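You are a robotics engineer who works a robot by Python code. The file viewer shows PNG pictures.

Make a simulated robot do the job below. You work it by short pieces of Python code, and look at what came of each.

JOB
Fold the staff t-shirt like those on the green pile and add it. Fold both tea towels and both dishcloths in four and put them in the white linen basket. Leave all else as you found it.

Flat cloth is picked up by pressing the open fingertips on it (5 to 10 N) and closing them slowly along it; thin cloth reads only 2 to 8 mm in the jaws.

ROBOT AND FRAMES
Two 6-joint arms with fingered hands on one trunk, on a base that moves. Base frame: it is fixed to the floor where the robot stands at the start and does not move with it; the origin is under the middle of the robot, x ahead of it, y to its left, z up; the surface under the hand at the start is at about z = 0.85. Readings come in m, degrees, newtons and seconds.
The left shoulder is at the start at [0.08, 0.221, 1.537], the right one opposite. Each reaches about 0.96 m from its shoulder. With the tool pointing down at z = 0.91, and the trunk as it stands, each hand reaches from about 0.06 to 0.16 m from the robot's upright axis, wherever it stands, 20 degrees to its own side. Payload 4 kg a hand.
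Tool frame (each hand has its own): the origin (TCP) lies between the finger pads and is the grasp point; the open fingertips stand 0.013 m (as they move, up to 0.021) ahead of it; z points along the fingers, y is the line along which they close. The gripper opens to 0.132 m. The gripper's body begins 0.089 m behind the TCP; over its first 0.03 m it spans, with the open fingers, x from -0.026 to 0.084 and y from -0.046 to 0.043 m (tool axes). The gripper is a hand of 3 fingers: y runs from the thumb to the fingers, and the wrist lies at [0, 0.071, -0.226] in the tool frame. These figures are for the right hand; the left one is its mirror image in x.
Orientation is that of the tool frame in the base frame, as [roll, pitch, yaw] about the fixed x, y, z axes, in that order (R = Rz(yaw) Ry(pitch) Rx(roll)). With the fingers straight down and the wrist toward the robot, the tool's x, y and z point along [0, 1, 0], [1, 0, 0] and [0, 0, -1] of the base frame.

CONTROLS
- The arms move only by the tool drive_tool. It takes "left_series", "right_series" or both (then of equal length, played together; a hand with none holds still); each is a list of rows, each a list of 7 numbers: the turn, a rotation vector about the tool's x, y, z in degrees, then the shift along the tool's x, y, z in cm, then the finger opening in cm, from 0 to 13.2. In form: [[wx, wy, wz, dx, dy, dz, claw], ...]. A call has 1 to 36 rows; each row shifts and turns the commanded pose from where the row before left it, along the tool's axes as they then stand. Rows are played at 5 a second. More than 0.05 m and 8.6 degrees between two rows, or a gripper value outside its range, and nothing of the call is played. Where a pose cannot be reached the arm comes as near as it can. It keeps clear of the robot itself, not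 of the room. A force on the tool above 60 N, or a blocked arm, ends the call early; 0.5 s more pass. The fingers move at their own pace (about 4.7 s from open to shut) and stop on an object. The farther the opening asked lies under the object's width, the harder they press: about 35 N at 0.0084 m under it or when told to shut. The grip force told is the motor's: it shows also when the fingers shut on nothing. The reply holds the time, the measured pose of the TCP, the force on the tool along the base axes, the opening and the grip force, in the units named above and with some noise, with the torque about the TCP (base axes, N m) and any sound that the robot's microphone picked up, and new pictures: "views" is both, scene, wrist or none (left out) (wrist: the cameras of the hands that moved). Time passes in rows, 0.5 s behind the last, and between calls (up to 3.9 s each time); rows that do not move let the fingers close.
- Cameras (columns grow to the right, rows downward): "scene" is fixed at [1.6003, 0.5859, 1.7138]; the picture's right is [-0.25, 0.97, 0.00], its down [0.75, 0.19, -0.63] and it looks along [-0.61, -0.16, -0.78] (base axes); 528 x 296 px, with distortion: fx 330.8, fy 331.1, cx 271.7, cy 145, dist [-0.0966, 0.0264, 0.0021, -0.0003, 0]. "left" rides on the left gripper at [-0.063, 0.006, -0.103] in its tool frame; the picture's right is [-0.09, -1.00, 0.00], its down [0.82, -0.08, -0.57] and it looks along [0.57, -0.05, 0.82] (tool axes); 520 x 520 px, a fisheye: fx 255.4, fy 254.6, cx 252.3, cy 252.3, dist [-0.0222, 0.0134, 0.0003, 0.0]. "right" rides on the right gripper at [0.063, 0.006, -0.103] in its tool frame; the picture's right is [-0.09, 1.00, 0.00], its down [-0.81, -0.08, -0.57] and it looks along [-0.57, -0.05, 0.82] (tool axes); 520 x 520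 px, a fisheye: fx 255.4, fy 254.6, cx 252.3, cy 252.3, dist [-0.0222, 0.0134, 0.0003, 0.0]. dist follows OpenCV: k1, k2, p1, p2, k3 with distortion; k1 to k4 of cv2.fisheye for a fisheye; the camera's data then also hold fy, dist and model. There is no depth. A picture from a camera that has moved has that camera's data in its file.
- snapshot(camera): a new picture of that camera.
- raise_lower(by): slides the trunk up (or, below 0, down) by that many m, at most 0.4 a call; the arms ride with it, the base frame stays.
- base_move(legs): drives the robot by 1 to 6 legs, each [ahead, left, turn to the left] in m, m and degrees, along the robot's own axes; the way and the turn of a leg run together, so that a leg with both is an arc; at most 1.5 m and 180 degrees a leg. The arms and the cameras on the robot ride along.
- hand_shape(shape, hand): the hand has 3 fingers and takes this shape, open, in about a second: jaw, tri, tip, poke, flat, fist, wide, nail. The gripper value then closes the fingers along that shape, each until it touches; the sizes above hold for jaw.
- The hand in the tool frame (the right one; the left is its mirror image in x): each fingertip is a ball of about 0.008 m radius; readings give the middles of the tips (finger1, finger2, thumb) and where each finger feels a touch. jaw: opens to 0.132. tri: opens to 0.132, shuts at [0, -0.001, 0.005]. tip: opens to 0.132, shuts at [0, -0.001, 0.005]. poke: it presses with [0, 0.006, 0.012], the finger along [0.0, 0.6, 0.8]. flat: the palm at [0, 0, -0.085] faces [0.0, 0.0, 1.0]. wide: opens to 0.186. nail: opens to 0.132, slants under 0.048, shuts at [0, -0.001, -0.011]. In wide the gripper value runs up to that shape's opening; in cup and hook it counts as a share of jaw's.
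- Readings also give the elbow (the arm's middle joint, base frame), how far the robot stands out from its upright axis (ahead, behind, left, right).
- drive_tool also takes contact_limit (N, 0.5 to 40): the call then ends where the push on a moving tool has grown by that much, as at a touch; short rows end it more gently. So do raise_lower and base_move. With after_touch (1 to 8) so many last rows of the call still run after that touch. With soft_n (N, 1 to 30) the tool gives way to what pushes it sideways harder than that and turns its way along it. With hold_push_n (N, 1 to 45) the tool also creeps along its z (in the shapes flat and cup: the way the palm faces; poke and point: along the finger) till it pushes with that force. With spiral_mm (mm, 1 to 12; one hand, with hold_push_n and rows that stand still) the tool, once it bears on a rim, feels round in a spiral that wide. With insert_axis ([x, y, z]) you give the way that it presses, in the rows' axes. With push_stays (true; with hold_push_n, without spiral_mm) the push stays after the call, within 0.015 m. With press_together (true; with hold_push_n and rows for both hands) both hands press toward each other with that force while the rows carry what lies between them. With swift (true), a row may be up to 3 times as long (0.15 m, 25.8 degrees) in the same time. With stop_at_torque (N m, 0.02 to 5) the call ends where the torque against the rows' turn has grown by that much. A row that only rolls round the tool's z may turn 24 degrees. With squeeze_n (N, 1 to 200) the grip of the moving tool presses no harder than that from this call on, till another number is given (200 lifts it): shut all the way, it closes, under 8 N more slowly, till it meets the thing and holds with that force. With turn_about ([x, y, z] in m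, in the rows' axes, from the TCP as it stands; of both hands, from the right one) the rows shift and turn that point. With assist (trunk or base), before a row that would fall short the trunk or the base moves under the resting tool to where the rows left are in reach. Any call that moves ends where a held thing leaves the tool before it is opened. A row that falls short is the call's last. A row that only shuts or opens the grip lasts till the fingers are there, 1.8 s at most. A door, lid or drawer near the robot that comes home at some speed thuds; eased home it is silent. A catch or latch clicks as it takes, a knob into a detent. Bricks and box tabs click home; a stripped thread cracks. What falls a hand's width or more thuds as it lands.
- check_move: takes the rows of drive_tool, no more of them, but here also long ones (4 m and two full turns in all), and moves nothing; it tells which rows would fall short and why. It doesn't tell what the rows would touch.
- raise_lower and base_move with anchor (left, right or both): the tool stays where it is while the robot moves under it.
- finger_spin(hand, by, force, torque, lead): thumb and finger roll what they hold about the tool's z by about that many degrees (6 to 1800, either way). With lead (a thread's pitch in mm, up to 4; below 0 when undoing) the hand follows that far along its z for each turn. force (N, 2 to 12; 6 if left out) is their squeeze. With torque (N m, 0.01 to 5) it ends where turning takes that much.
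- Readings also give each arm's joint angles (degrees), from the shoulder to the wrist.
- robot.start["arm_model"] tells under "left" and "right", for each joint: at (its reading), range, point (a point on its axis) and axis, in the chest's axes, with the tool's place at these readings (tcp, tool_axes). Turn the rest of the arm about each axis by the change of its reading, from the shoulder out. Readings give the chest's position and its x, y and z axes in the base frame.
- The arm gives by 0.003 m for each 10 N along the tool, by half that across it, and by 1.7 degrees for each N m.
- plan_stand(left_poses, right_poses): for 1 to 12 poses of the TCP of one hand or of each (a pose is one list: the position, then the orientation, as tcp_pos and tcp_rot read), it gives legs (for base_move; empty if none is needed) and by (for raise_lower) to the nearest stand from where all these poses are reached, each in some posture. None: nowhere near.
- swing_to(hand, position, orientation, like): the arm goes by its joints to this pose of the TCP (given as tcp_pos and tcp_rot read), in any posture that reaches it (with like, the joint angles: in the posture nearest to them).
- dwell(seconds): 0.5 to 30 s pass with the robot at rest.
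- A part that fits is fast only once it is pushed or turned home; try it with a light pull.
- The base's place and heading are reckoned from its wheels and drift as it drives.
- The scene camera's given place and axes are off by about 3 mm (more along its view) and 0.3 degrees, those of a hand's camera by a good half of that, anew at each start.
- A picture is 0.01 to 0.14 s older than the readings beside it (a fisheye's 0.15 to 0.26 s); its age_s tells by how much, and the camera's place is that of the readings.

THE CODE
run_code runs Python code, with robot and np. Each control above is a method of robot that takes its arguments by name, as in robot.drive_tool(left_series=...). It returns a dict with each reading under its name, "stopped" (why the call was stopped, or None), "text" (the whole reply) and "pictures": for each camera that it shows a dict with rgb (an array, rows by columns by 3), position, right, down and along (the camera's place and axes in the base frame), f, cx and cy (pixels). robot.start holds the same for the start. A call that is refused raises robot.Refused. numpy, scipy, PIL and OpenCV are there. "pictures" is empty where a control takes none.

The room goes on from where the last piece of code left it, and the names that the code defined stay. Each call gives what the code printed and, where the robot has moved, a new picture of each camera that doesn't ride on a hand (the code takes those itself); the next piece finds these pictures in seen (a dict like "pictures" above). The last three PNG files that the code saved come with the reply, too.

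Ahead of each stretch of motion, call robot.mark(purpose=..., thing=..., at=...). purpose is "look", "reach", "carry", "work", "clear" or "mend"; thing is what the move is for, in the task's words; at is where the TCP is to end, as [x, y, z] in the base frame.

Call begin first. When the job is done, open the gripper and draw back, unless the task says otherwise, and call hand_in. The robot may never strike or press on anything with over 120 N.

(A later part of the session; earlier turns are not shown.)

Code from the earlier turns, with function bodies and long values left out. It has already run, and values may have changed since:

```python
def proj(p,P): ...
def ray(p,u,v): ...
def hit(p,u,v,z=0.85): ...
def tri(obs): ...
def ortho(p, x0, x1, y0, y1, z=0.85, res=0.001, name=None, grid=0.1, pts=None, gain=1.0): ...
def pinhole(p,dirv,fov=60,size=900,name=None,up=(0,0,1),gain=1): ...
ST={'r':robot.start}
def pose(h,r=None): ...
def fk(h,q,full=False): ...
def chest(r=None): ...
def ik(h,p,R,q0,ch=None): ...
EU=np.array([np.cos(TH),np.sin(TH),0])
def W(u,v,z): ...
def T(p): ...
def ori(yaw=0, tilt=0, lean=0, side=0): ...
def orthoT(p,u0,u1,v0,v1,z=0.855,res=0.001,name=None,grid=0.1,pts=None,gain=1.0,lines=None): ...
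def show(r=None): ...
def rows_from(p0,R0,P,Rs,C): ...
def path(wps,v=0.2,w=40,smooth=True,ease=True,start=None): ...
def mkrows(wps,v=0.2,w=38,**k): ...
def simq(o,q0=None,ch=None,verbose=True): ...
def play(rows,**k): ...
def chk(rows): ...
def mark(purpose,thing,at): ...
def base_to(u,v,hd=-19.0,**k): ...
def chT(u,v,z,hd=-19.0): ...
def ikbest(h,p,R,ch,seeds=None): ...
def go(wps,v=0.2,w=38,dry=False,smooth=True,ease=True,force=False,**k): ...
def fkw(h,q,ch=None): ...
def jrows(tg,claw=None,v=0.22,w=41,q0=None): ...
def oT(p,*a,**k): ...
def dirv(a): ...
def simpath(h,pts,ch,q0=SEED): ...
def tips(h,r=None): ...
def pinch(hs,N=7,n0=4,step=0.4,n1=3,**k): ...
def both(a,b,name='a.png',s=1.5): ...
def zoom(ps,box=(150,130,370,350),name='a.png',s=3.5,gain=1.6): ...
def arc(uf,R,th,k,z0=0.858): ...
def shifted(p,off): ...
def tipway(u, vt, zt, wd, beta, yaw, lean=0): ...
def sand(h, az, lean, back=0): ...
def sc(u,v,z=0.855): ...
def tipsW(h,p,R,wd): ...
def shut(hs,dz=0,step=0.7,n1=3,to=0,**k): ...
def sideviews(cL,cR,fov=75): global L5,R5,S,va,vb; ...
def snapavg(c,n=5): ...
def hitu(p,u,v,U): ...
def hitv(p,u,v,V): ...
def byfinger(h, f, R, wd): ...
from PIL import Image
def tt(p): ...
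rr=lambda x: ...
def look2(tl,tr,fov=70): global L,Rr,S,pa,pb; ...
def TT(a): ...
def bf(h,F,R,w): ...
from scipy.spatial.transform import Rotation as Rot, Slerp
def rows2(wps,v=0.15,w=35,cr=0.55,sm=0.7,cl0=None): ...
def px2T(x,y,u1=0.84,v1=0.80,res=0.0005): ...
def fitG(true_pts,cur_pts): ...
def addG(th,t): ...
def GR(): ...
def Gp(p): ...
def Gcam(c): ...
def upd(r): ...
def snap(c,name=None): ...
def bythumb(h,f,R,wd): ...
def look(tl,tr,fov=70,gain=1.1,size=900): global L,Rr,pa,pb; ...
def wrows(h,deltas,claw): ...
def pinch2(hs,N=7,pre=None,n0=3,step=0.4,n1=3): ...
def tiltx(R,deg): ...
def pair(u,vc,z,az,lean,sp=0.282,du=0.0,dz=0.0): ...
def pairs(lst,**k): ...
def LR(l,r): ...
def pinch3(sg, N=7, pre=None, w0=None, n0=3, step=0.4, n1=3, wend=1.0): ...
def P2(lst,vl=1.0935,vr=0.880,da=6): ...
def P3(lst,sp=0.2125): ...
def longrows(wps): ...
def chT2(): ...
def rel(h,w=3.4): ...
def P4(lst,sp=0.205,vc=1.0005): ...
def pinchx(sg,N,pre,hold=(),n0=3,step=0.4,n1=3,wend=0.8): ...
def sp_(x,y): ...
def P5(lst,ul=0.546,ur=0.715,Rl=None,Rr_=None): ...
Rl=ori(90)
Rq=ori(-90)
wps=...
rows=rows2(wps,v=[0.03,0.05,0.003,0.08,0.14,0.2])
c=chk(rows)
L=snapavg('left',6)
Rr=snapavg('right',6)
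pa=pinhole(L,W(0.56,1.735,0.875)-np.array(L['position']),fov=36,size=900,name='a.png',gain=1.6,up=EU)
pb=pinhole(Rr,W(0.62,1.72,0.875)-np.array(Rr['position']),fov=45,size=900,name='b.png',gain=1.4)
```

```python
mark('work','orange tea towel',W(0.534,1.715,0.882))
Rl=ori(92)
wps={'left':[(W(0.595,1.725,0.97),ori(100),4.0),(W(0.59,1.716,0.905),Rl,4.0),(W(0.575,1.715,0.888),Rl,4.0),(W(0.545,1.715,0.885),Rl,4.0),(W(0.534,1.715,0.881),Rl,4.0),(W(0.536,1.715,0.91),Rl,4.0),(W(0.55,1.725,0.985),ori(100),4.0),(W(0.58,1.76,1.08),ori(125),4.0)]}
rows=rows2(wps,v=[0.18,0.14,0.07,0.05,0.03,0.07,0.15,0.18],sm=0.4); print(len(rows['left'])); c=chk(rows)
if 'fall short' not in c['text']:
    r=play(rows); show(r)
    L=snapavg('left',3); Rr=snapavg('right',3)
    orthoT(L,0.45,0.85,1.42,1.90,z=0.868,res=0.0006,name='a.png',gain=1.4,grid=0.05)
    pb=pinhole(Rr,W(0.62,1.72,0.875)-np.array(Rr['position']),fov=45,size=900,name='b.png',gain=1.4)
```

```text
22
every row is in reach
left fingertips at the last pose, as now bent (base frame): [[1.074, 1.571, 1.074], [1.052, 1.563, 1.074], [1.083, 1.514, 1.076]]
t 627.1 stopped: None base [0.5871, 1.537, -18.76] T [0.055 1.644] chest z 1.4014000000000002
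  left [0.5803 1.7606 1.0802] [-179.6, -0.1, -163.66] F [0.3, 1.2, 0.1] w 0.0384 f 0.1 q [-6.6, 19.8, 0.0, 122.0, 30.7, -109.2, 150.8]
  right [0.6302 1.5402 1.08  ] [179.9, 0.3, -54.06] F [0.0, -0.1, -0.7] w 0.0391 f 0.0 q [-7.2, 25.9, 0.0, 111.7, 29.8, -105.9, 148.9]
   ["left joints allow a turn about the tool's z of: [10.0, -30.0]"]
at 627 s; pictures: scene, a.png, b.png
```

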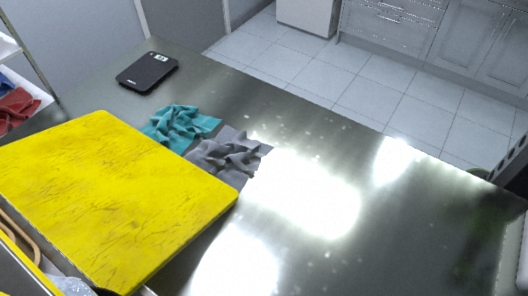

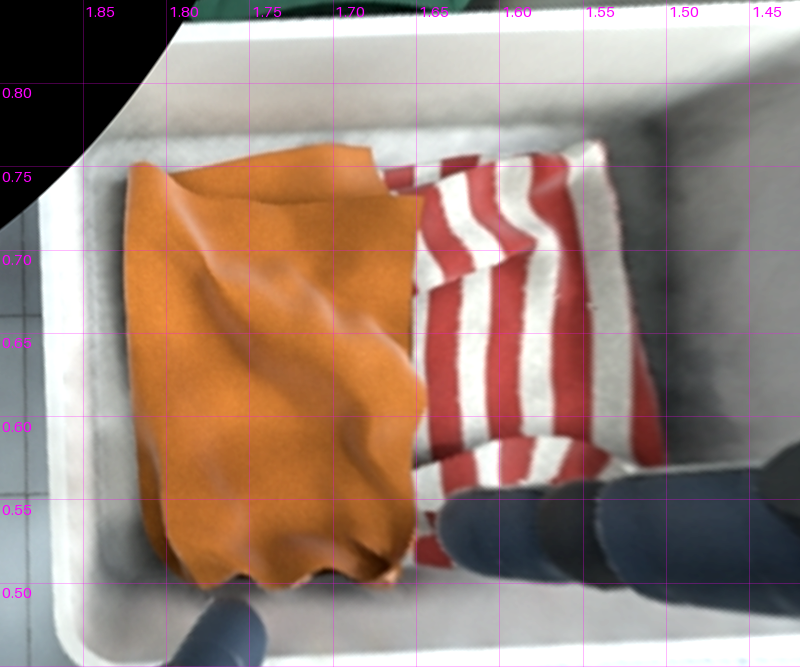

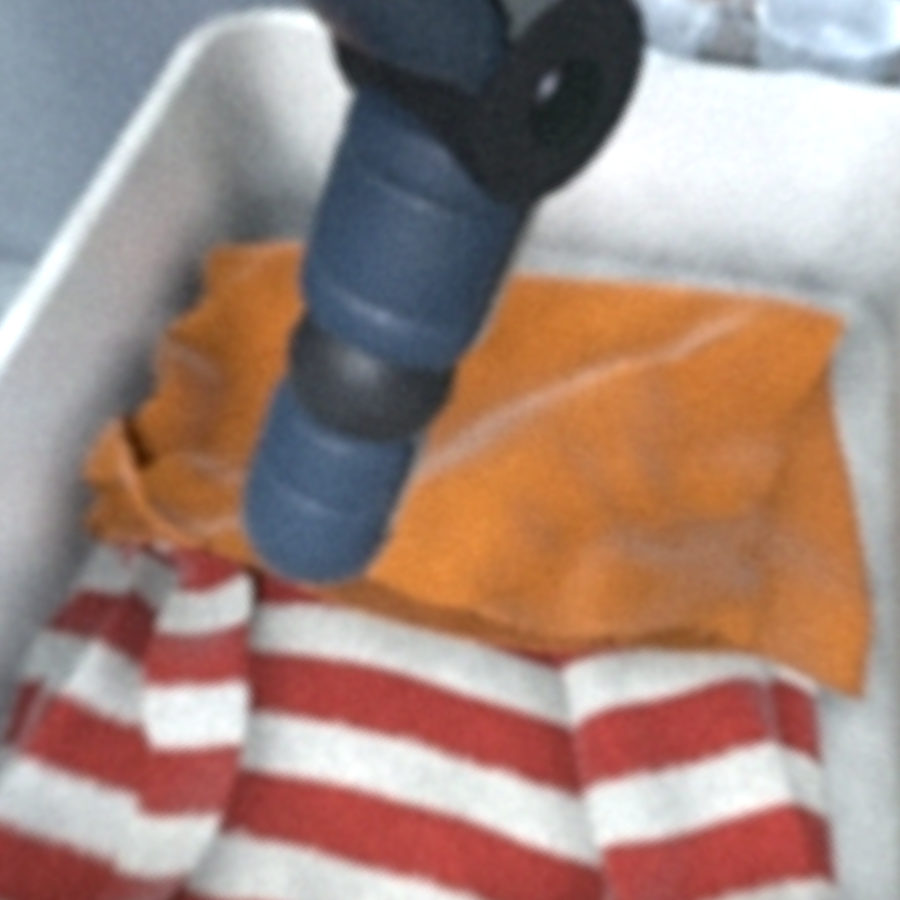

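```python
mark('reach','grey dishcloth',W(0.65,0.77,1.08))
r=base_to(0.13,0.65)
L=snapavg('left',3); Rr=snapavg('right',3); S=snapavg('scene',8)
orthoT(S,0.45,0.99,0.22,0.80,z=0.852,res=0.0006,name='a.png',gain=1.15,grid=0.05)
orthoT(L,0.45,0.99,0.22,0.80,z=0.852,res=0.0006,name='b.png',gain=1.15,grid=0.05)
orthoT(Rr,0.45,0.99,0.22,0.80,z=0.852,res=0.0006,name='c.png',gain=1.0,grid=0.05);
```

```text
t 632.8 stopped: None base [0.3289, 0.5762, -18.76] T [0.123 0.652] chest z 1.4014000000000002
  left [0.6509 0.7662 1.0799] [-179.7, -0.1, -163.66] F [0.4, 0.8, 0.0] w 0.0384 f 0.0 q [-6.7, 19.8, 0.0, 122.0, 30.7, -109.2, 150.7]
  right [0.7014 0.5461 1.08  ] [179.9, 0.3, -53.96] F [-0.3, -0.4, -0.7] w 0.0391 f 0.1 q [-7.2, 25.9, 0.0, 111.7, 29.8, -105.9, 148.9]
at 633 s; pictures: scene, a.png, b.png, c.png
```

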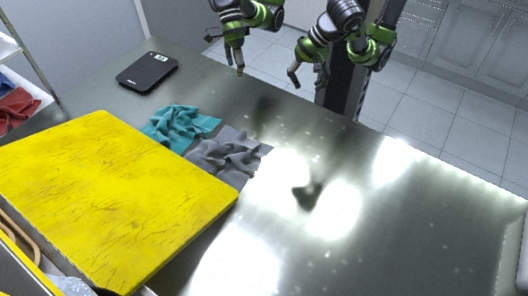

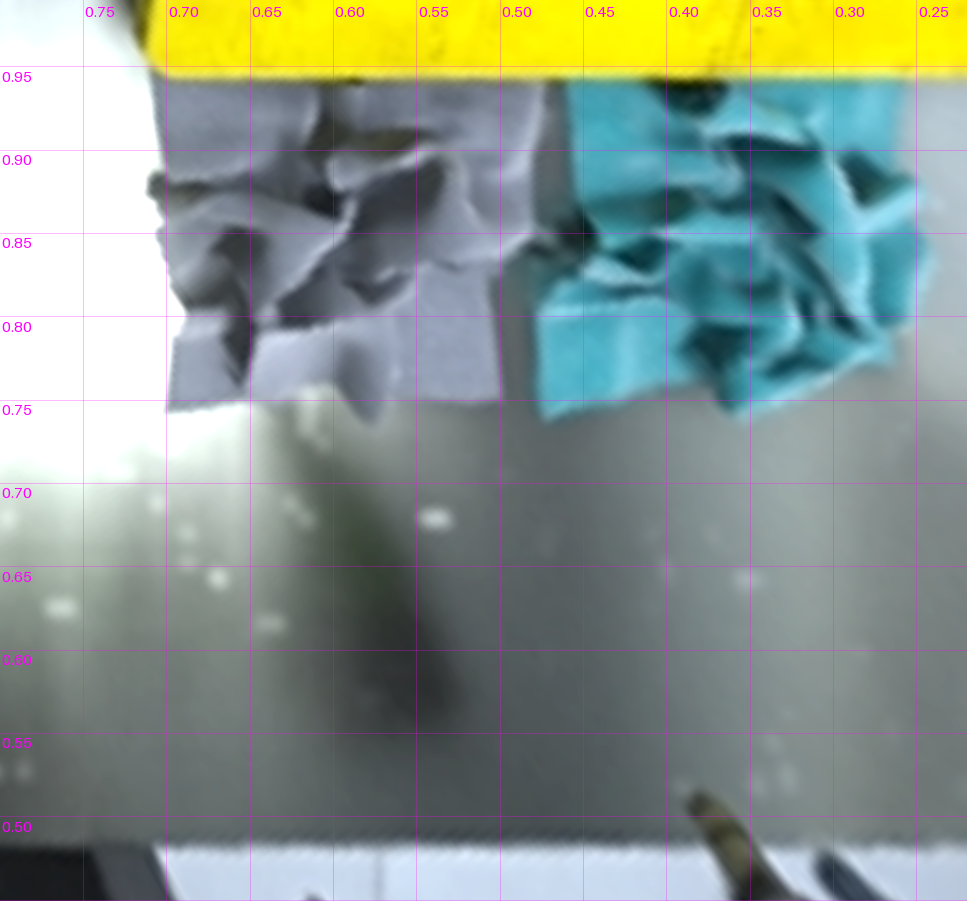

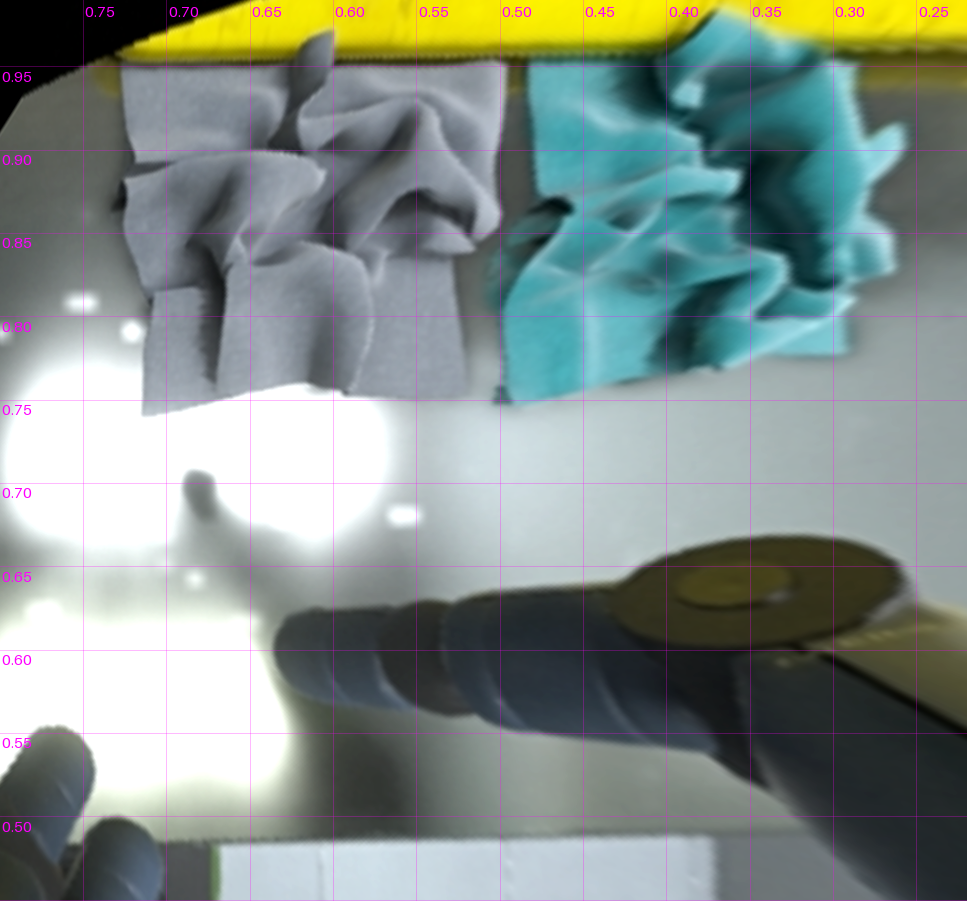

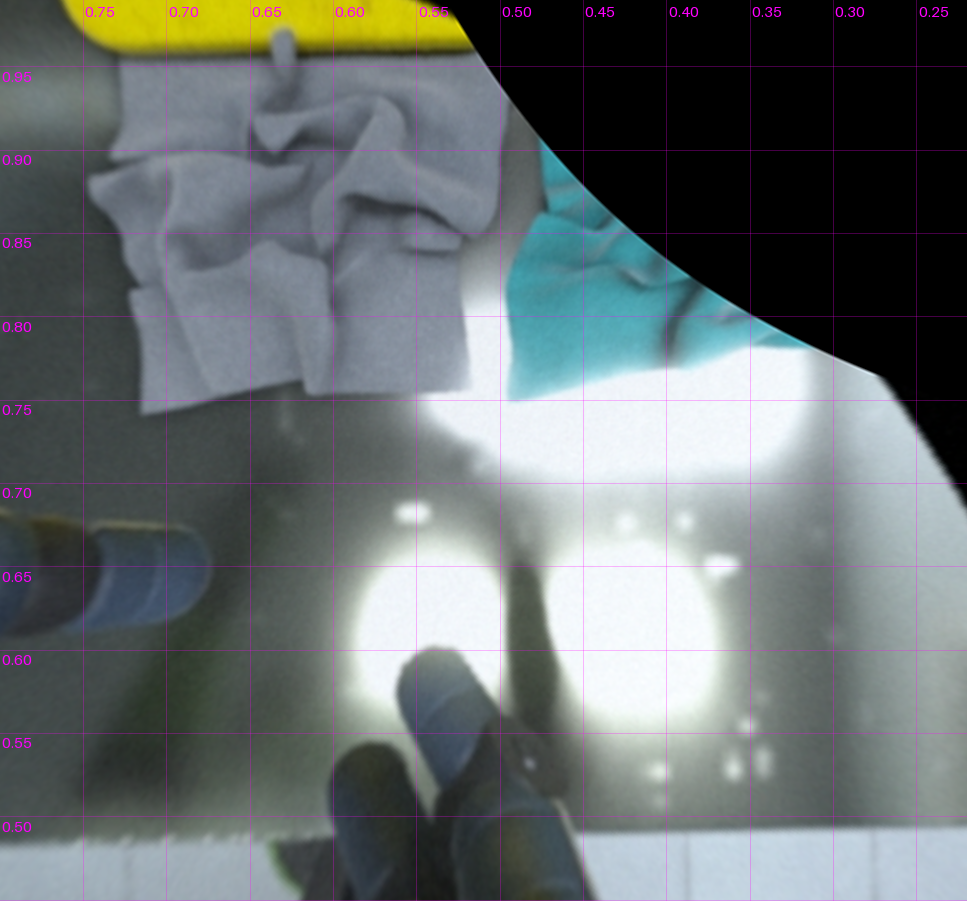

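```python
th,t=fitG([(0.743,0.699),(0.749,0.499),(0.481,0.738),(0.481,0.288)],[(0.7415,0.7145),(0.753,0.519),(0.483,0.75),(0.4915,0.30)])
addG(th,t); show()
L=snapavg('left',4); Rr=snapavg('right',4)
RL=ori(138); RR=ori(-135)
tl=byfinger('left',(0.763,0.681,0.8585),RL,4.0); tr=byfinger('right',(0.767,0.518,0.8585),RR,4.0)
pl=[T(x) for x in tipsW('left',*tl)]; pr=[T(x) for x in tipsW('right',*tr)]
print(tt(tl[0]),tt(tr[0]))
orthoT(L,0.70,0.97,0.45,0.75,z=0.853,res=0.0003,name='a.png',gain=1.3,grid=0.02,pts=pl+pr)
orthoT(Rr,0.70,0.97,0.45,0.75,z=0.853,res=0.0003,name='b.png',gain=1.2,grid=0.02,pts=pl+pr)
c=chk(longrows({'left':[(tl[0]+W(0,0,0.06),RL,4),tl],'right':[(tr[0]+W(0,0,0.06),RR,4),tr]}))
```

```text
th -1.2840657083649374 res [[-2.7, -1.4], [-0.2, 2.3], [2.2, -0.7], [0.7, -0.2]]
t 632.8 stopped: None base [0.3259, 0.5732, -20.05] T [0.122 0.648] chest z 1.4014
  left [0.6516 0.7505 1.0799] [-179.7, -0.1, -164.95] F [0.4, 0.8, 0.0] w 0.0384 f 0.0 q [-6.7, 19.8, 0.0, 122.0, 30.7, -109.2, 150.7]
  right [0.6971 0.5294 1.08  ] [179.9, 0.3, -55.25] F [-0.3, -0.4, -0.7] w 0.0391 f 0.1 q [-7.2, 25.9, 0.0, 111.7, 29.8, -105.9, 148.9]
[0.784 0.662 0.863] [0.787 0.538 0.863]
every row is in reach
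left fingertips at the last pose, as now bent (base frame): [[0.997, 0.474, 0.857], [0.977, 0.461, 0.857], [1.019, 0.421, 0.859]]
right fingertips at the last pose, as now bent (base frame): [[0.96, 0.299, 0.858], [0.947, 0.319, 0.858], [1.002, 0.339, 0.859]]
at 633 s; pictures: scene, a.png, b.png
```

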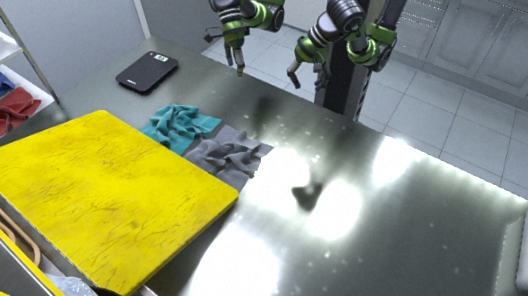

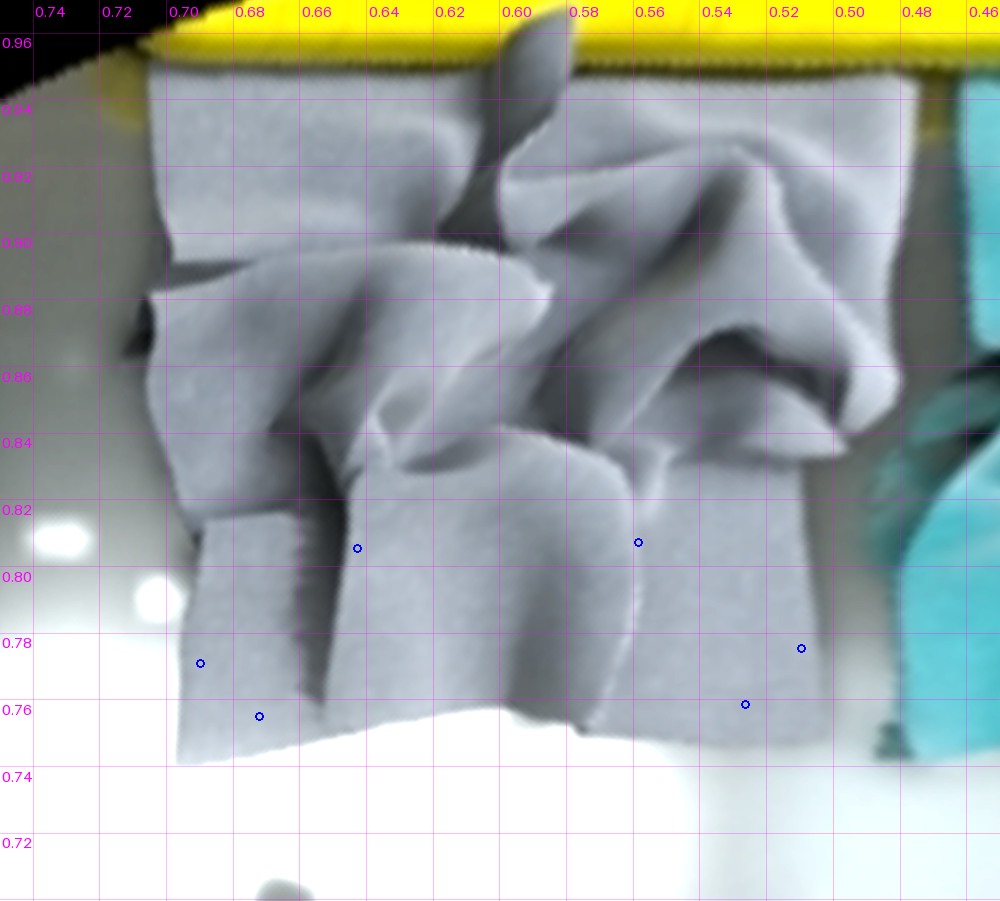

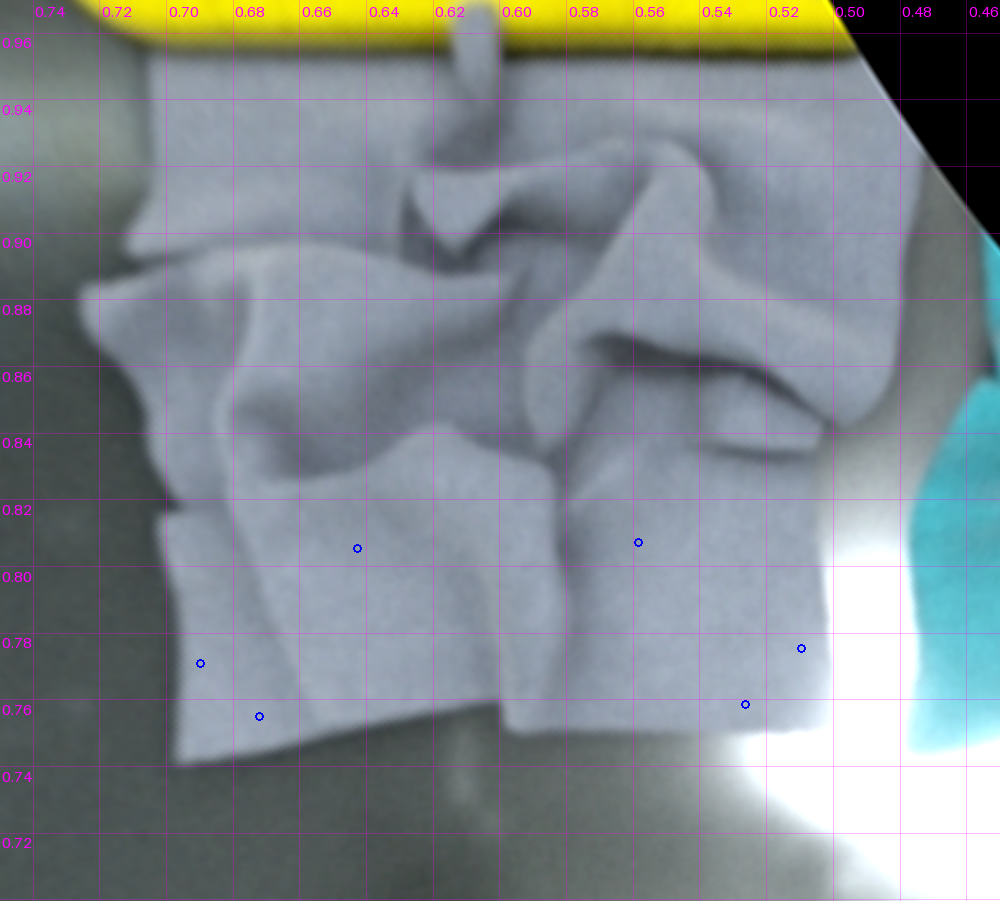

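```python
mark('reach','grey dishcloth',W(0.763,0.677,0.865))
RL=ori(135); RR=ori(-135)
wps={'left':[(W(0.755,0.685,0.93),RL,1.2),(W(0.763,0.677,0.89),RL,0.5),(W(0.763,0.677,0.871),RL,0.5)],'right':[(W(0.762,0.52,0.93),RR,1.2),(W(0.769,0.523,0.89),RR,0.5),(W(0.769,0.523,0.871),RR,0.5)]}
rows=rows2(wps,v=[0.2,0.12,0.06]); c=chk(rows)
if 'fall short' not in c['text']:
    r=play(rows); show(r); print(np.round(tips('left'),3),np.round(tips('right'),3))
    mark('work','grey dishcloth',W(0.60,0.752,0.863))
    n=15; s=np.linspace(0,1,n+1); e=lambda x: np.clip(x,0,1)**2*(3-2*np.clip(x,0,1))
    du=np.diff(e(s)); dv=np.diff(e(s*1.6))
    rows={'left':wrows('left',[(0,0,-0.004),(0,0,-0.003),(0,0,0),(0,0,0)]+[(-0.163*a,0.078*b,0) for a,b in zip(du,dv)]+[(0,0,0)]*2,0.5),
          'right':wrows('right',[(0,0,-0.004),(0,0,-0.003),(0,0,0),(0,0,0)]+[(-0.169*a,0.023*b,0) for a,b in zip(du,dv)]+[(0,0,0)]*2,0.5)}
    r=play(rows,hold_push_n=3); show(r)
    S=snapavg('scene',6); orthoT(S,0.5,0.99,0.42,0.86,z=0.853,res=0.0005,name='a.png',gain=1.15,grid=0.05)
    L=snap('left'); Rr=snap('right'); both(L,Rr,'b.png')
```

```text
every row is in reach
left fingertips at the last pose, as now bent (base frame): [[0.981, 0.494, 0.865], [0.96, 0.482, 0.865], [1.001, 0.44, 0.867]]
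right fingertips at the last pose, as now bent (base frame): [[0.939, 0.288, 0.866], [0.926, 0.308, 0.866], [0.981, 0.328, 0.867]]
t 635.8 stopped: None base [0.3259, 0.5732, -20.05] T [0.122 0.648] chest z 1.4014
  left [0.7628 0.6773 0.8707] [-179.9, 0.2, -154.05] F [0.6, 1.2, -0.2] w 0.0055 f 0.0 q [-14.3, 22.2, 0.0, 79.0, 20.2, -66.1, 147.9]
  right [0.7686 0.5236 0.8708] [-179.9, -0.1, -63.65] F [0.2, 0.3, -0.4] w 0.0048 f 0.2 q [-6.6, 22.1, 0.0, 79.3, 25.9, -70.3, 138.1]
   ["left joints allow a turn about the tool's z of: [140.0, -20.0]", "right joints allow a turn about the tool's z of: [20.0, -100.0]"]
[[0.765 0.693 0.866]
 [0.747 0.677 0.866]
 [0.771 0.669 0.866]] [[0.77  0.508 0.866]
 [0.752 0.524 0.866]
 [0.778 0.532 0.866]]
t 640.3 stopped: None base [0.3259, 0.5732, -20.05] T [0.122 0.648] chest z 1.4015
  left [0.6    0.7563 0.8642] [-179.8, 0.3, -154.05] F [1.5, 1.0, 4.5] w 0.0031 f 0.8 q [-8.8, -4.7, 0.0, 111.9, 22.6, -73.7, 145.0]
  right [0.6006 0.5473 0.8656] [-179.8, -0.2, -63.75] F [-0.1, -0.1, 3.2] w 0.0048 f 0.1 q [-12.9, -2.8, 0.0, 110.2, 21.7, -73.3, 146.6]
   ['left_mean force: [1.71, 0.87, 4.16]', 'right_mean force: [0.02, -0.09, 4.22]', "left joints allow a turn about the tool's z of: [70.0, -20.0]", "right joints allow a turn about the tool's z of: [20.0, -70.0]"]
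at 640 s; pictures: scene, a.png, b.png
```

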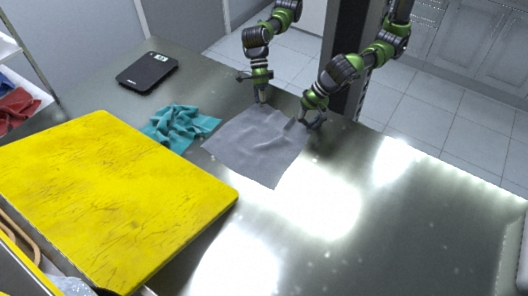

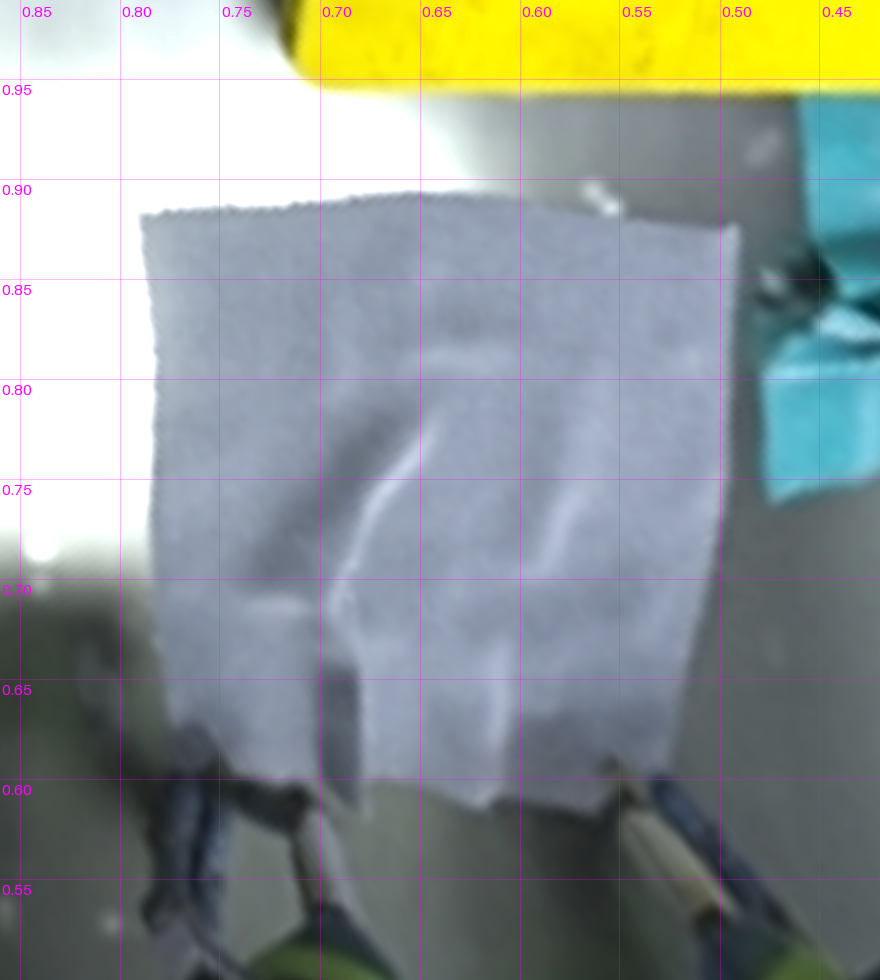

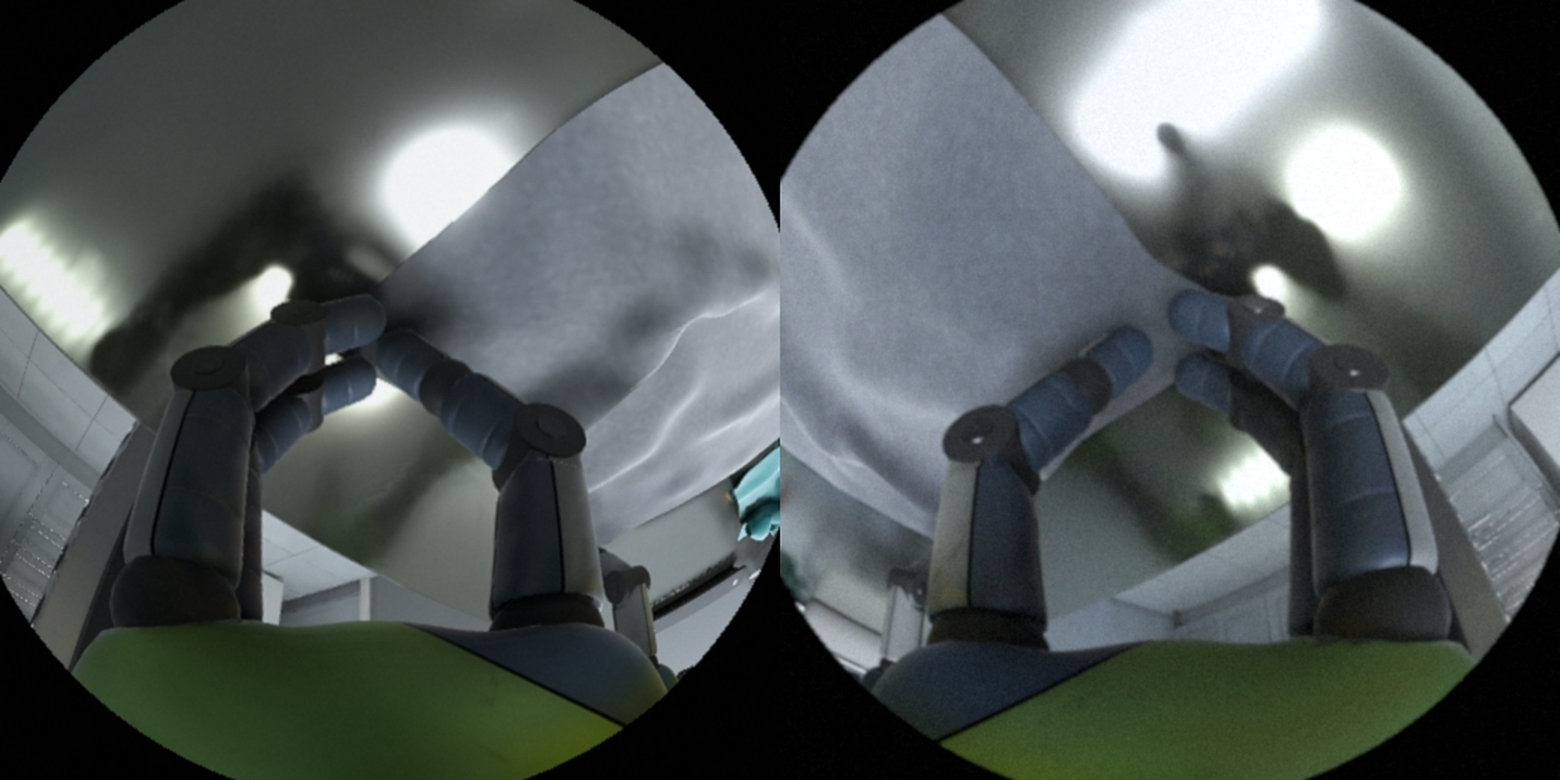

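```python
n=6; s=np.linspace(0,1,n+1); d=np.diff(e(s))
rows={'left':wrows('left',[(-0.022*a,0.021*a,0) for a in d]+[(0,0,0)]*2,0.5),'right':wrows('right',[(-0.014*a,-0.024*a,0) for a in d]+[(0,0,0)]*2,0.5)}
r=play(rows,hold_push_n=3); show(r)
S=snapavg('scene',6); orthoT(S,0.5,0.99,0.42,0.86,z=0.853,res=0.0005,name='a.png',gain=1.15,grid=0.05);
```

```text
t 642.5 stopped: None base [0.3259, 0.5732, -20.05] T [0.122 0.648] chest z 1.4015
  left [0.5778 0.777  0.8644] [-179.7, 0.2, -154.05] F [1.2, 0.8, 3.6] w 0.0034 f 1.0 q [-5.8, -8.5, 0.0, 115.7, 24.3, -74.8, 142.2]
  right [0.5862 0.5233 0.8657] [-179.8, -0.2, -63.65] F [0.2, 0.5, 2.6] w 0.0038 f 0.1 q [-9.4, -5.5, 0.0, 113.1, 23.6, -74.8, 143.4]
   ['left_mean force: [1.0, 0.41, 3.34]', 'right_mean force: [0.1, 0.49, 2.49]', "left joints allow a turn about the tool's z of: [60.0, -20.0]", "right joints allow a turn about the tool's z of: [20.0, -70.0]"]
at 643 s; pictures: scene, a.png
```

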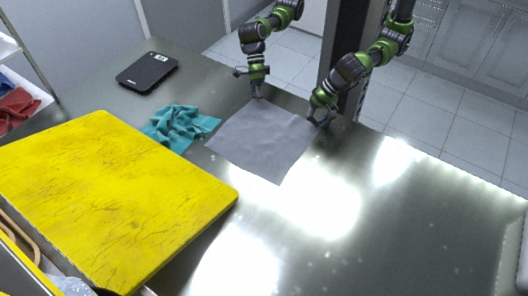

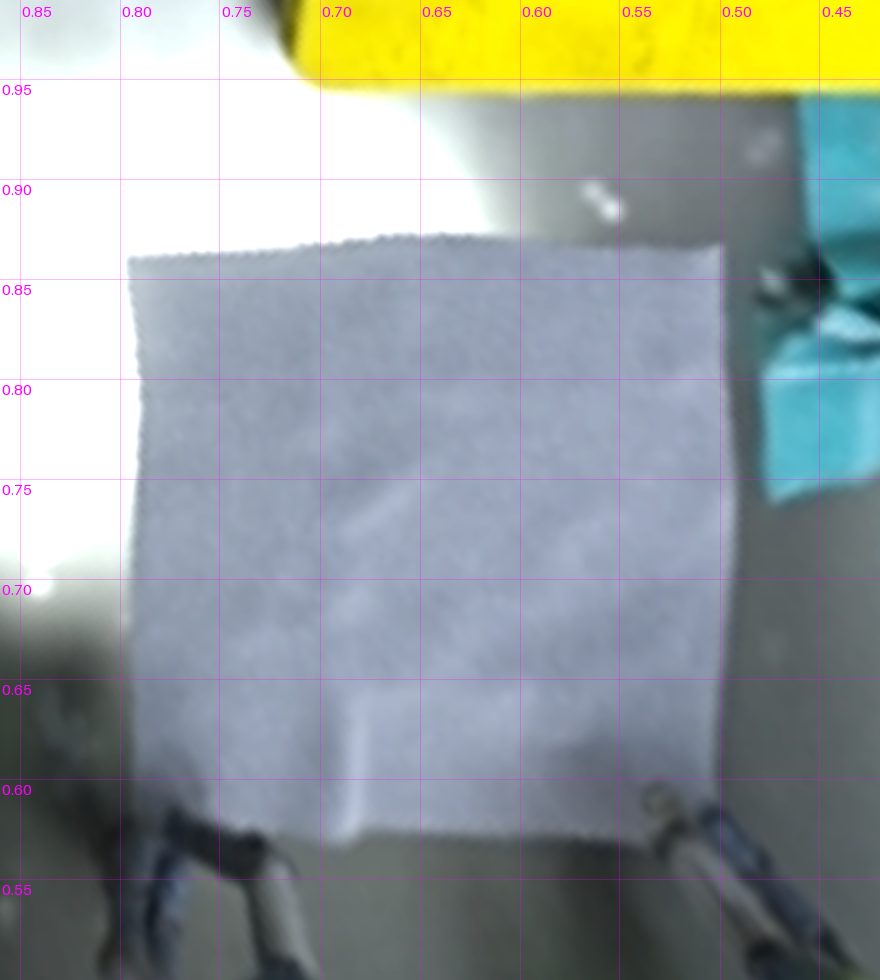

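```python
mark('reach','grey dishcloth',W(0.603,0.648,0.862))
pl=T(pose('left')[0]); pr=T(pose('right')[0])
RL=tiltx(ori(90),-1); RR=tiltx(ori(-90),-1)
wps={'left':[(W(pl[0],pl[1],0.89),ori(133),1.0),(W(0.59,0.73,0.925),ori(112),3.0),(W(0.602,0.655,0.915),ori(93),4.6),(W(0.603,0.648,0.895),RL,4.6)],
     'right':[(W(pr[0],pr[1],0.89),ori(-133),1.0),(W(0.72,0.54,0.935),ori(-112),3.0),(W(0.83,0.635,0.92),ori(-93),4.6),(W(0.838,0.647,0.895),RR,4.6)]}
rows=rows2(wps,v=[0.08,0.17,0.17,0.08]); c=chk(rows)
if 'fall short' not in c['text']:
    r=play(rows); show(r)
    L=snapavg('left',2); Rr=snapavg('right',2)
    orthoT(L,0.5,0.92,0.44,0.86,z=0.853,res=0.0006,name='a.png',gain=1.3,grid=0.05)
    orthoT(Rr,0.5,0.92,0.44,0.86,z=0.853,res=0.0006,name='b.png',gain=1.1,grid=0.05)
def PP(lst,sp):
    out={'left':[],'right':[]}
    for u,v,z,a,ll,lr in lst:
        d=np.array([np.cos(np.radians(a)),np.sin(np.radians(a))])*sp/2; Q=Rot.from_euler('z',a,degrees=True)
        out['left'].append((W(u-d[0],v-d[1],z),Q*ori(90,0,ll),0)); out['right'].append((W(u+d[0],v+d[1],z),Q*ori(-90,0,lr),0))
    return out
w_=PP([(0.70,0.655,1.02,-8,0,0),(0.70,0.70,0.985,-14,0,0),(0.715,0.78,0.92,-18,0,0),(0.725,0.83,0.878,-18,0,0)],0.235)
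for h in w_: simpath(h,[(p,R) for p,R,_ in w_[h]],chT2(),np.array(ST['r'][h+'_joint angles'],float))
simpath('left',[(W(0.705,0.77,0.865),ori(162))],chT2(),np.array(ST['r']['left_joint angles'],float))
```

```text
every row is in reach
left fingertips at the last pose, as now bent (base frame): [[0.836, 0.476, 0.889], [0.813, 0.481, 0.89], [0.821, 0.462, 0.89]]
right fingertips at the last pose, as now bent (base frame): [[1.061, 0.403, 0.887], [1.037, 0.408, 0.887], [1.054, 0.427, 0.887]]
t 645.8 stopped: None base [0.3258, 0.5732, -20.05] T [0.121 0.648] chest z 1.4014
  left [0.603  0.6486 0.894 ] [178.7, -0.3, 161.05] F [-0.5, 1.0, 1.4] w 0.0451 f 0.1 q [-19.9, 7.8, 0.0, 103.2, 35.9, -94.1, 119.3]
  right [0.8396 0.6462 0.8912] [179.1, 0.3, -19.25] F [0.2, 0.2, 0.8] w 0.0444 f 0.0 q [-14.8, 53.7, 0.0, 27.5, 39.5, -74.5, 95.3]
   ["left joints allow a turn about the tool's z of: [30.0, -50.0]", "right joints allow a turn about the tool's z of: [60.0, 0.0]"]
   left [0.584, 0.671, 1.02] [-18, 15, 0, 116, 44, -115, 125] 0.0
   left [0.586, 0.728, 0.985] [-10, 10, 0, 115, 46, -115, 112] 0.0138
   left [0.603, 0.816, 0.92] [1, 7, 0, 107, 43, -115, 92] 0.0219
   left [0.613, 0.866, 0.878] [8, 8, 0, 98, 41, -115, 81] 0.0175
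   right [0.816, 0.639, 1.02] [-13, 45, 0, 65, 37, -93, 119] 0.0
   right [0.814, 0.672, 0.985] [-16, 44, 0, 62, 34, -84, 123] 0.0
   right [0.827, 0.744, 0.92] [-22, 52, 0, 35, 33, -63, 121] 0.0
   right [0.837, 0.794, 0.878] [-26, 60, 0, 12, 39, -45, 112] 0.0208
   left [0.705, 0.77, 0.865] [-10, 11, 0, 94, 6, -65, 171] 0.0
at 646 s; pictures: scene, a.png, b.png
```

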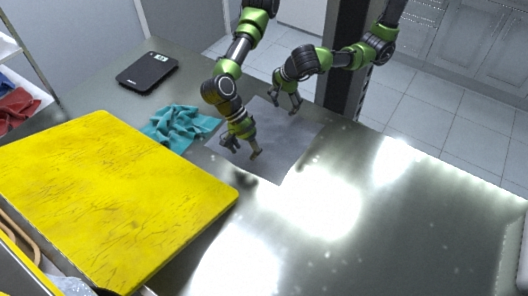

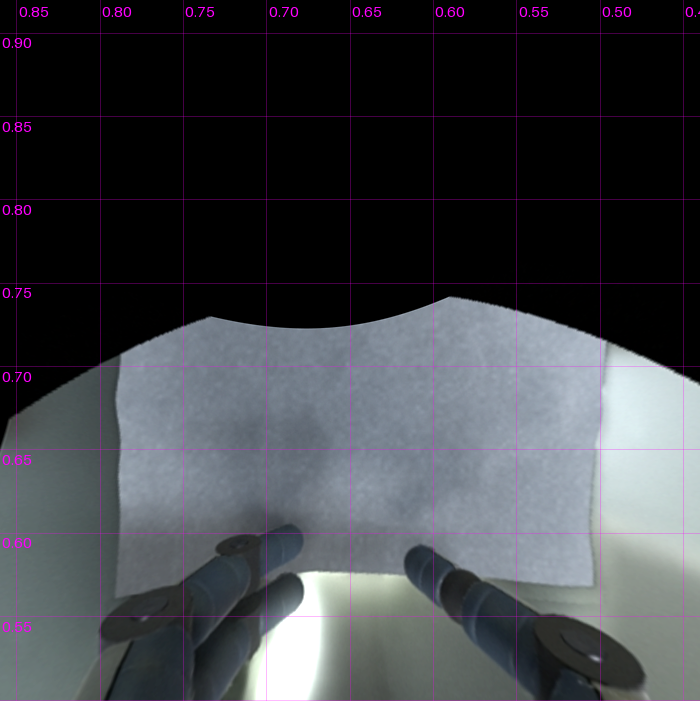

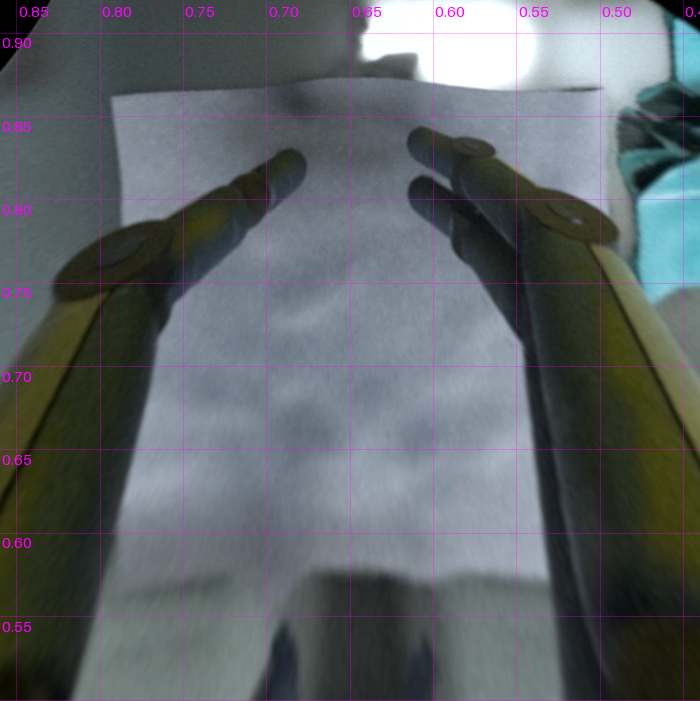

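```python
RL=tiltx(ori(90,0,1),-1); RR=tiltx(ori(-90,0,3),-1)
wps={'left':[(W(0.606,0.647,0.872),RL,4.6)],'right':[(W(0.838,0.646,0.872),RR,4.6)]}
rows=rows2(wps,v=0.06); c=chk({h:rows[h]+[[0,0,0,0,0,1.2,4.6]] for h in rows})
if 'fall short' not in c['text']:
    r=play(rows); show(r); print(np.round(tips('left'),3),np.round(tips('right'),3))
    r=pinch3({'left':0,'right':0},N=8)
    look((0.61,0.647,0.86),(0.842,0.646,0.86),fov=65,gain=1.3)
w_=PP([(0.70,0.655,1.02,-8,8,5),(0.695,0.70,0.985,-14,12,8),(0.705,0.78,0.92,-18,12,10),(0.715,0.825,0.878,-18,12,12)],0.232)
for h in w_: simpath(h,[(p,R) for p,R,_ in w_[h]],chT2(),np.array(ST['r'][h+'_joint angles'],float))
```

```text
every row is in reach
left fingertips at the last pose, as now bent (base frame): [[0.845, 0.497, 0.855], [0.821, 0.502, 0.855], [0.819, 0.438, 0.855]]
right fingertips at the last pose, as now bent (base frame): [[1.056, 0.384, 0.856], [1.032, 0.388, 0.854], [1.058, 0.447, 0.856]]
t 647.5 stopped: None base [0.3259, 0.5732, -20.05] T [0.122 0.648] chest z 1.4014
  left [0.6066 0.6472 0.8716] [179.2, 0.9, 161.05] F [0.0, 1.0, 0.9] w 0.0451 f 0.1 q [-20.0, 6.9, 0.0, 100.5, 35.7, -90.1, 116.4]
  right [0.8377 0.6458 0.8725] [179.2, -3.1, -19.35] F [-0.2, 0.3, -0.1] w 0.0444 f 0.1 q [-15.0, 49.0, 0.0, 33.3, 39.1, -72.6, 94.2]
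   ["left joints allow a turn about the tool's z of: [40.0, -50.0]", "right joints allow a turn about the tool's z of: [60.0, -10.0]"]
[[0.619 0.679 0.867]
 [0.594 0.678 0.867]
 [0.607 0.616 0.867]] [[0.85  0.616 0.867]
 [0.826 0.616 0.866]
 [0.838 0.678 0.868]]
t 656.0 stopped: None base [0.3259, 0.5732, -20.05] T [0.122 0.648] chest z 1.4015
  left [0.6065 0.6469 0.8622] [179.2, 1.0, 161.05] F [1.1, 1.4, 8.3] w 0.007 f 35.0 q [-19.9, 6.7, 0.0, 99.0, 35.7, -88.7, 115.4]
  right [0.8382 0.6458 0.8619] [179.2, -3.1, -19.25] F [-0.3, -0.8, 7.6] w 0.0094 f 34.8 q [-15.0, 51.6, 0.0, 26.3, 40.1, -69.3, 91.2]
   ['left_mean force: [0.21, 1.28, 6.87]', 'right_mean force: [-0.4, -0.17, 6.98]', "left joints allow a turn about the tool's z of: [40.0, -50.0]", "right joints allow a turn about the tool's z of: [60.0, 0.0]"]
   left [0.585, 0.671, 1.02] [-19, 11, 0, 121, 41, -110, 120] 0.0
   left [0.582, 0.728, 0.985] [-10, 4, 0, 122, 44, -111, 104] 0.0
   left [0.595, 0.816, 0.92] [4, 2, 0, 113, 46, -114, 83] 0.0
   left [0.605, 0.861, 0.878] [11, 3, 0, 105, 44, -113, 73] 0.0
   right [0.815, 0.639, 1.02] [-14, 41, 0, 71, 35, -91, 118] 0.0
   right [0.808, 0.672, 0.985] [-18, 37, 0, 72, 30, -81, 122] 0.0
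   right [0.815, 0.744, 0.92] [-25, 41, 0, 55, 25, -63, 125] 0.0
   right [0.825, 0.789, 0.878] [-29, 49, 0, 32, 26, -47, 120] 0.0
at 656 s; pictures: scene, a.png, b.png
```

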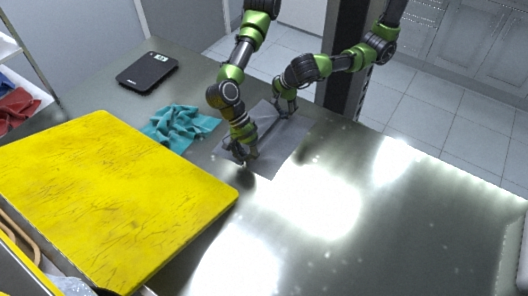

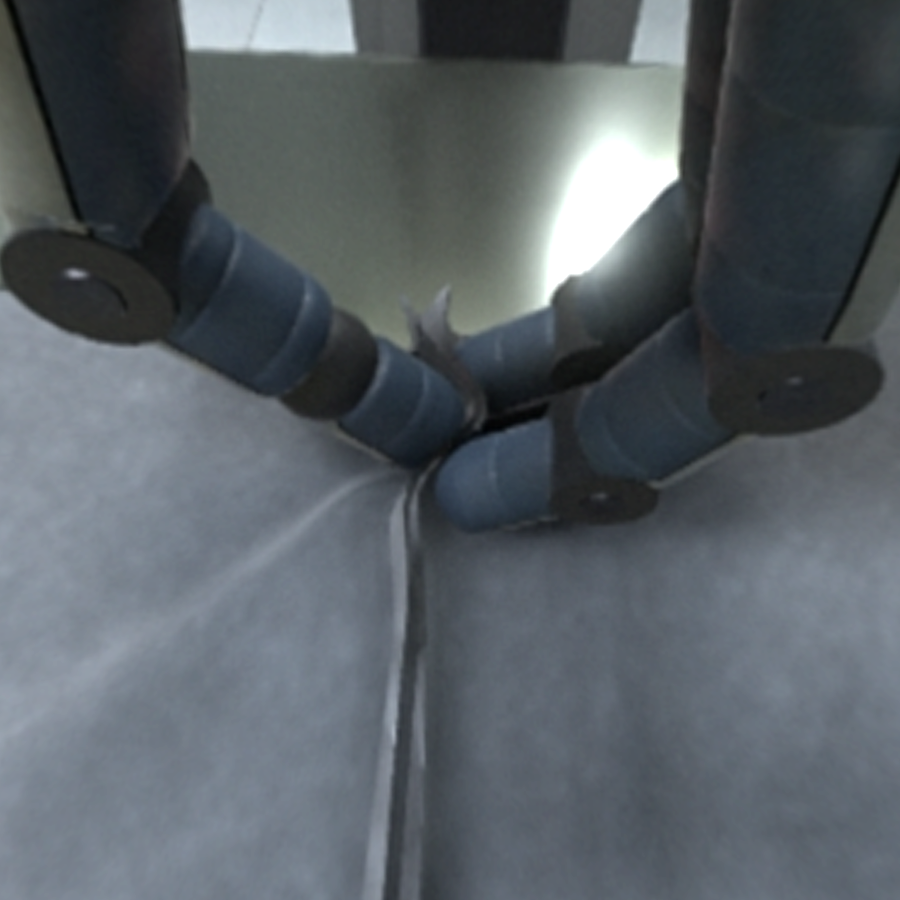

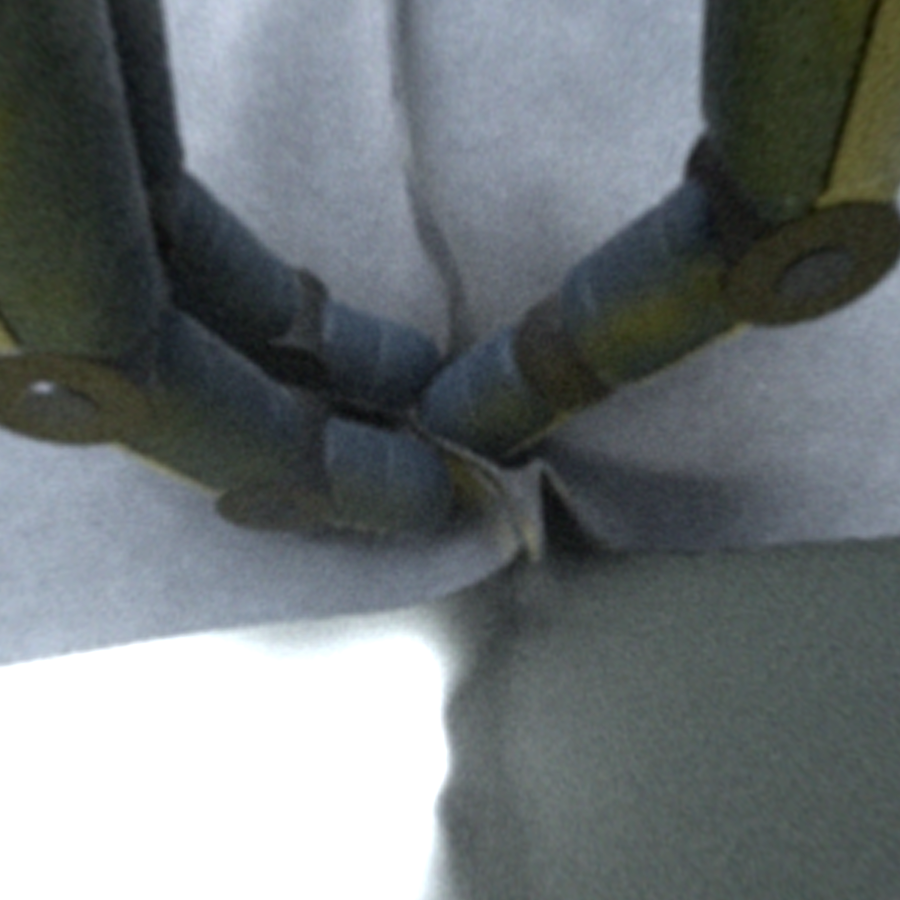

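```python
mark('work','grey dishcloth',W(0.585,0.67,1.02))
w_=PP([(0.722,0.6465,0.885,0,1,3),(0.70,0.652,1.02,-8,8,5)],0.232)
rows=rows2(w_,v=[0.07,0.12]); c=chk(rows)
if 'fall short' not in c['text']:
    r=play(rows); show(r)
    look((0.62,0.665,0.95),(0.83,0.635,0.95),fov=85,gain=1.4)
    S=snapavg('scene',4); Image.fromarray(S['rgb'][70:200,180:340]).resize((1120,910),Image.LANCZOS).point(lambda x:min(255,int(x*1.3))).save('c.png')
```

```text
every row is in reach
left fingertips at the last pose, as now bent (base frame): [[0.823, 0.496, 1.015], [0.801, 0.505, 1.013], [0.808, 0.49, 1.016]]
right fingertips at the last pose, as now bent (base frame): [[1.035, 0.401, 1.015], [1.013, 0.41, 1.013], [1.028, 0.417, 1.016]]
t 659.1 stopped: None base [0.3258, 0.5732, -20.05] T [0.121 0.648] chest z 1.4014
  left [0.5852 0.6691 1.0169] [179.9, 7.8, 152.95] F [1.1, 1.0, 0.7] w 0.0067 f 35.5 q [-18.0, 9.2, 0.0, 123.5, 40.5, -110.4, 120.5]
  right [0.8147 0.636  1.0153] [179.7, -4.6, -26.65] F [-0.8, 0.6, -0.7] w 0.0091 f 35.0 q [-15.0, 40.8, 0.0, 72.5, 34.9, -91.8, 117.8]
   ["left joints allow a turn about the tool's z of: [0.0, -60.0]", "right joints allow a turn about the tool's z of: [50.0, -50.0]"]
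at 660 s; pictures: scene, a.png, b.png, c.png
```

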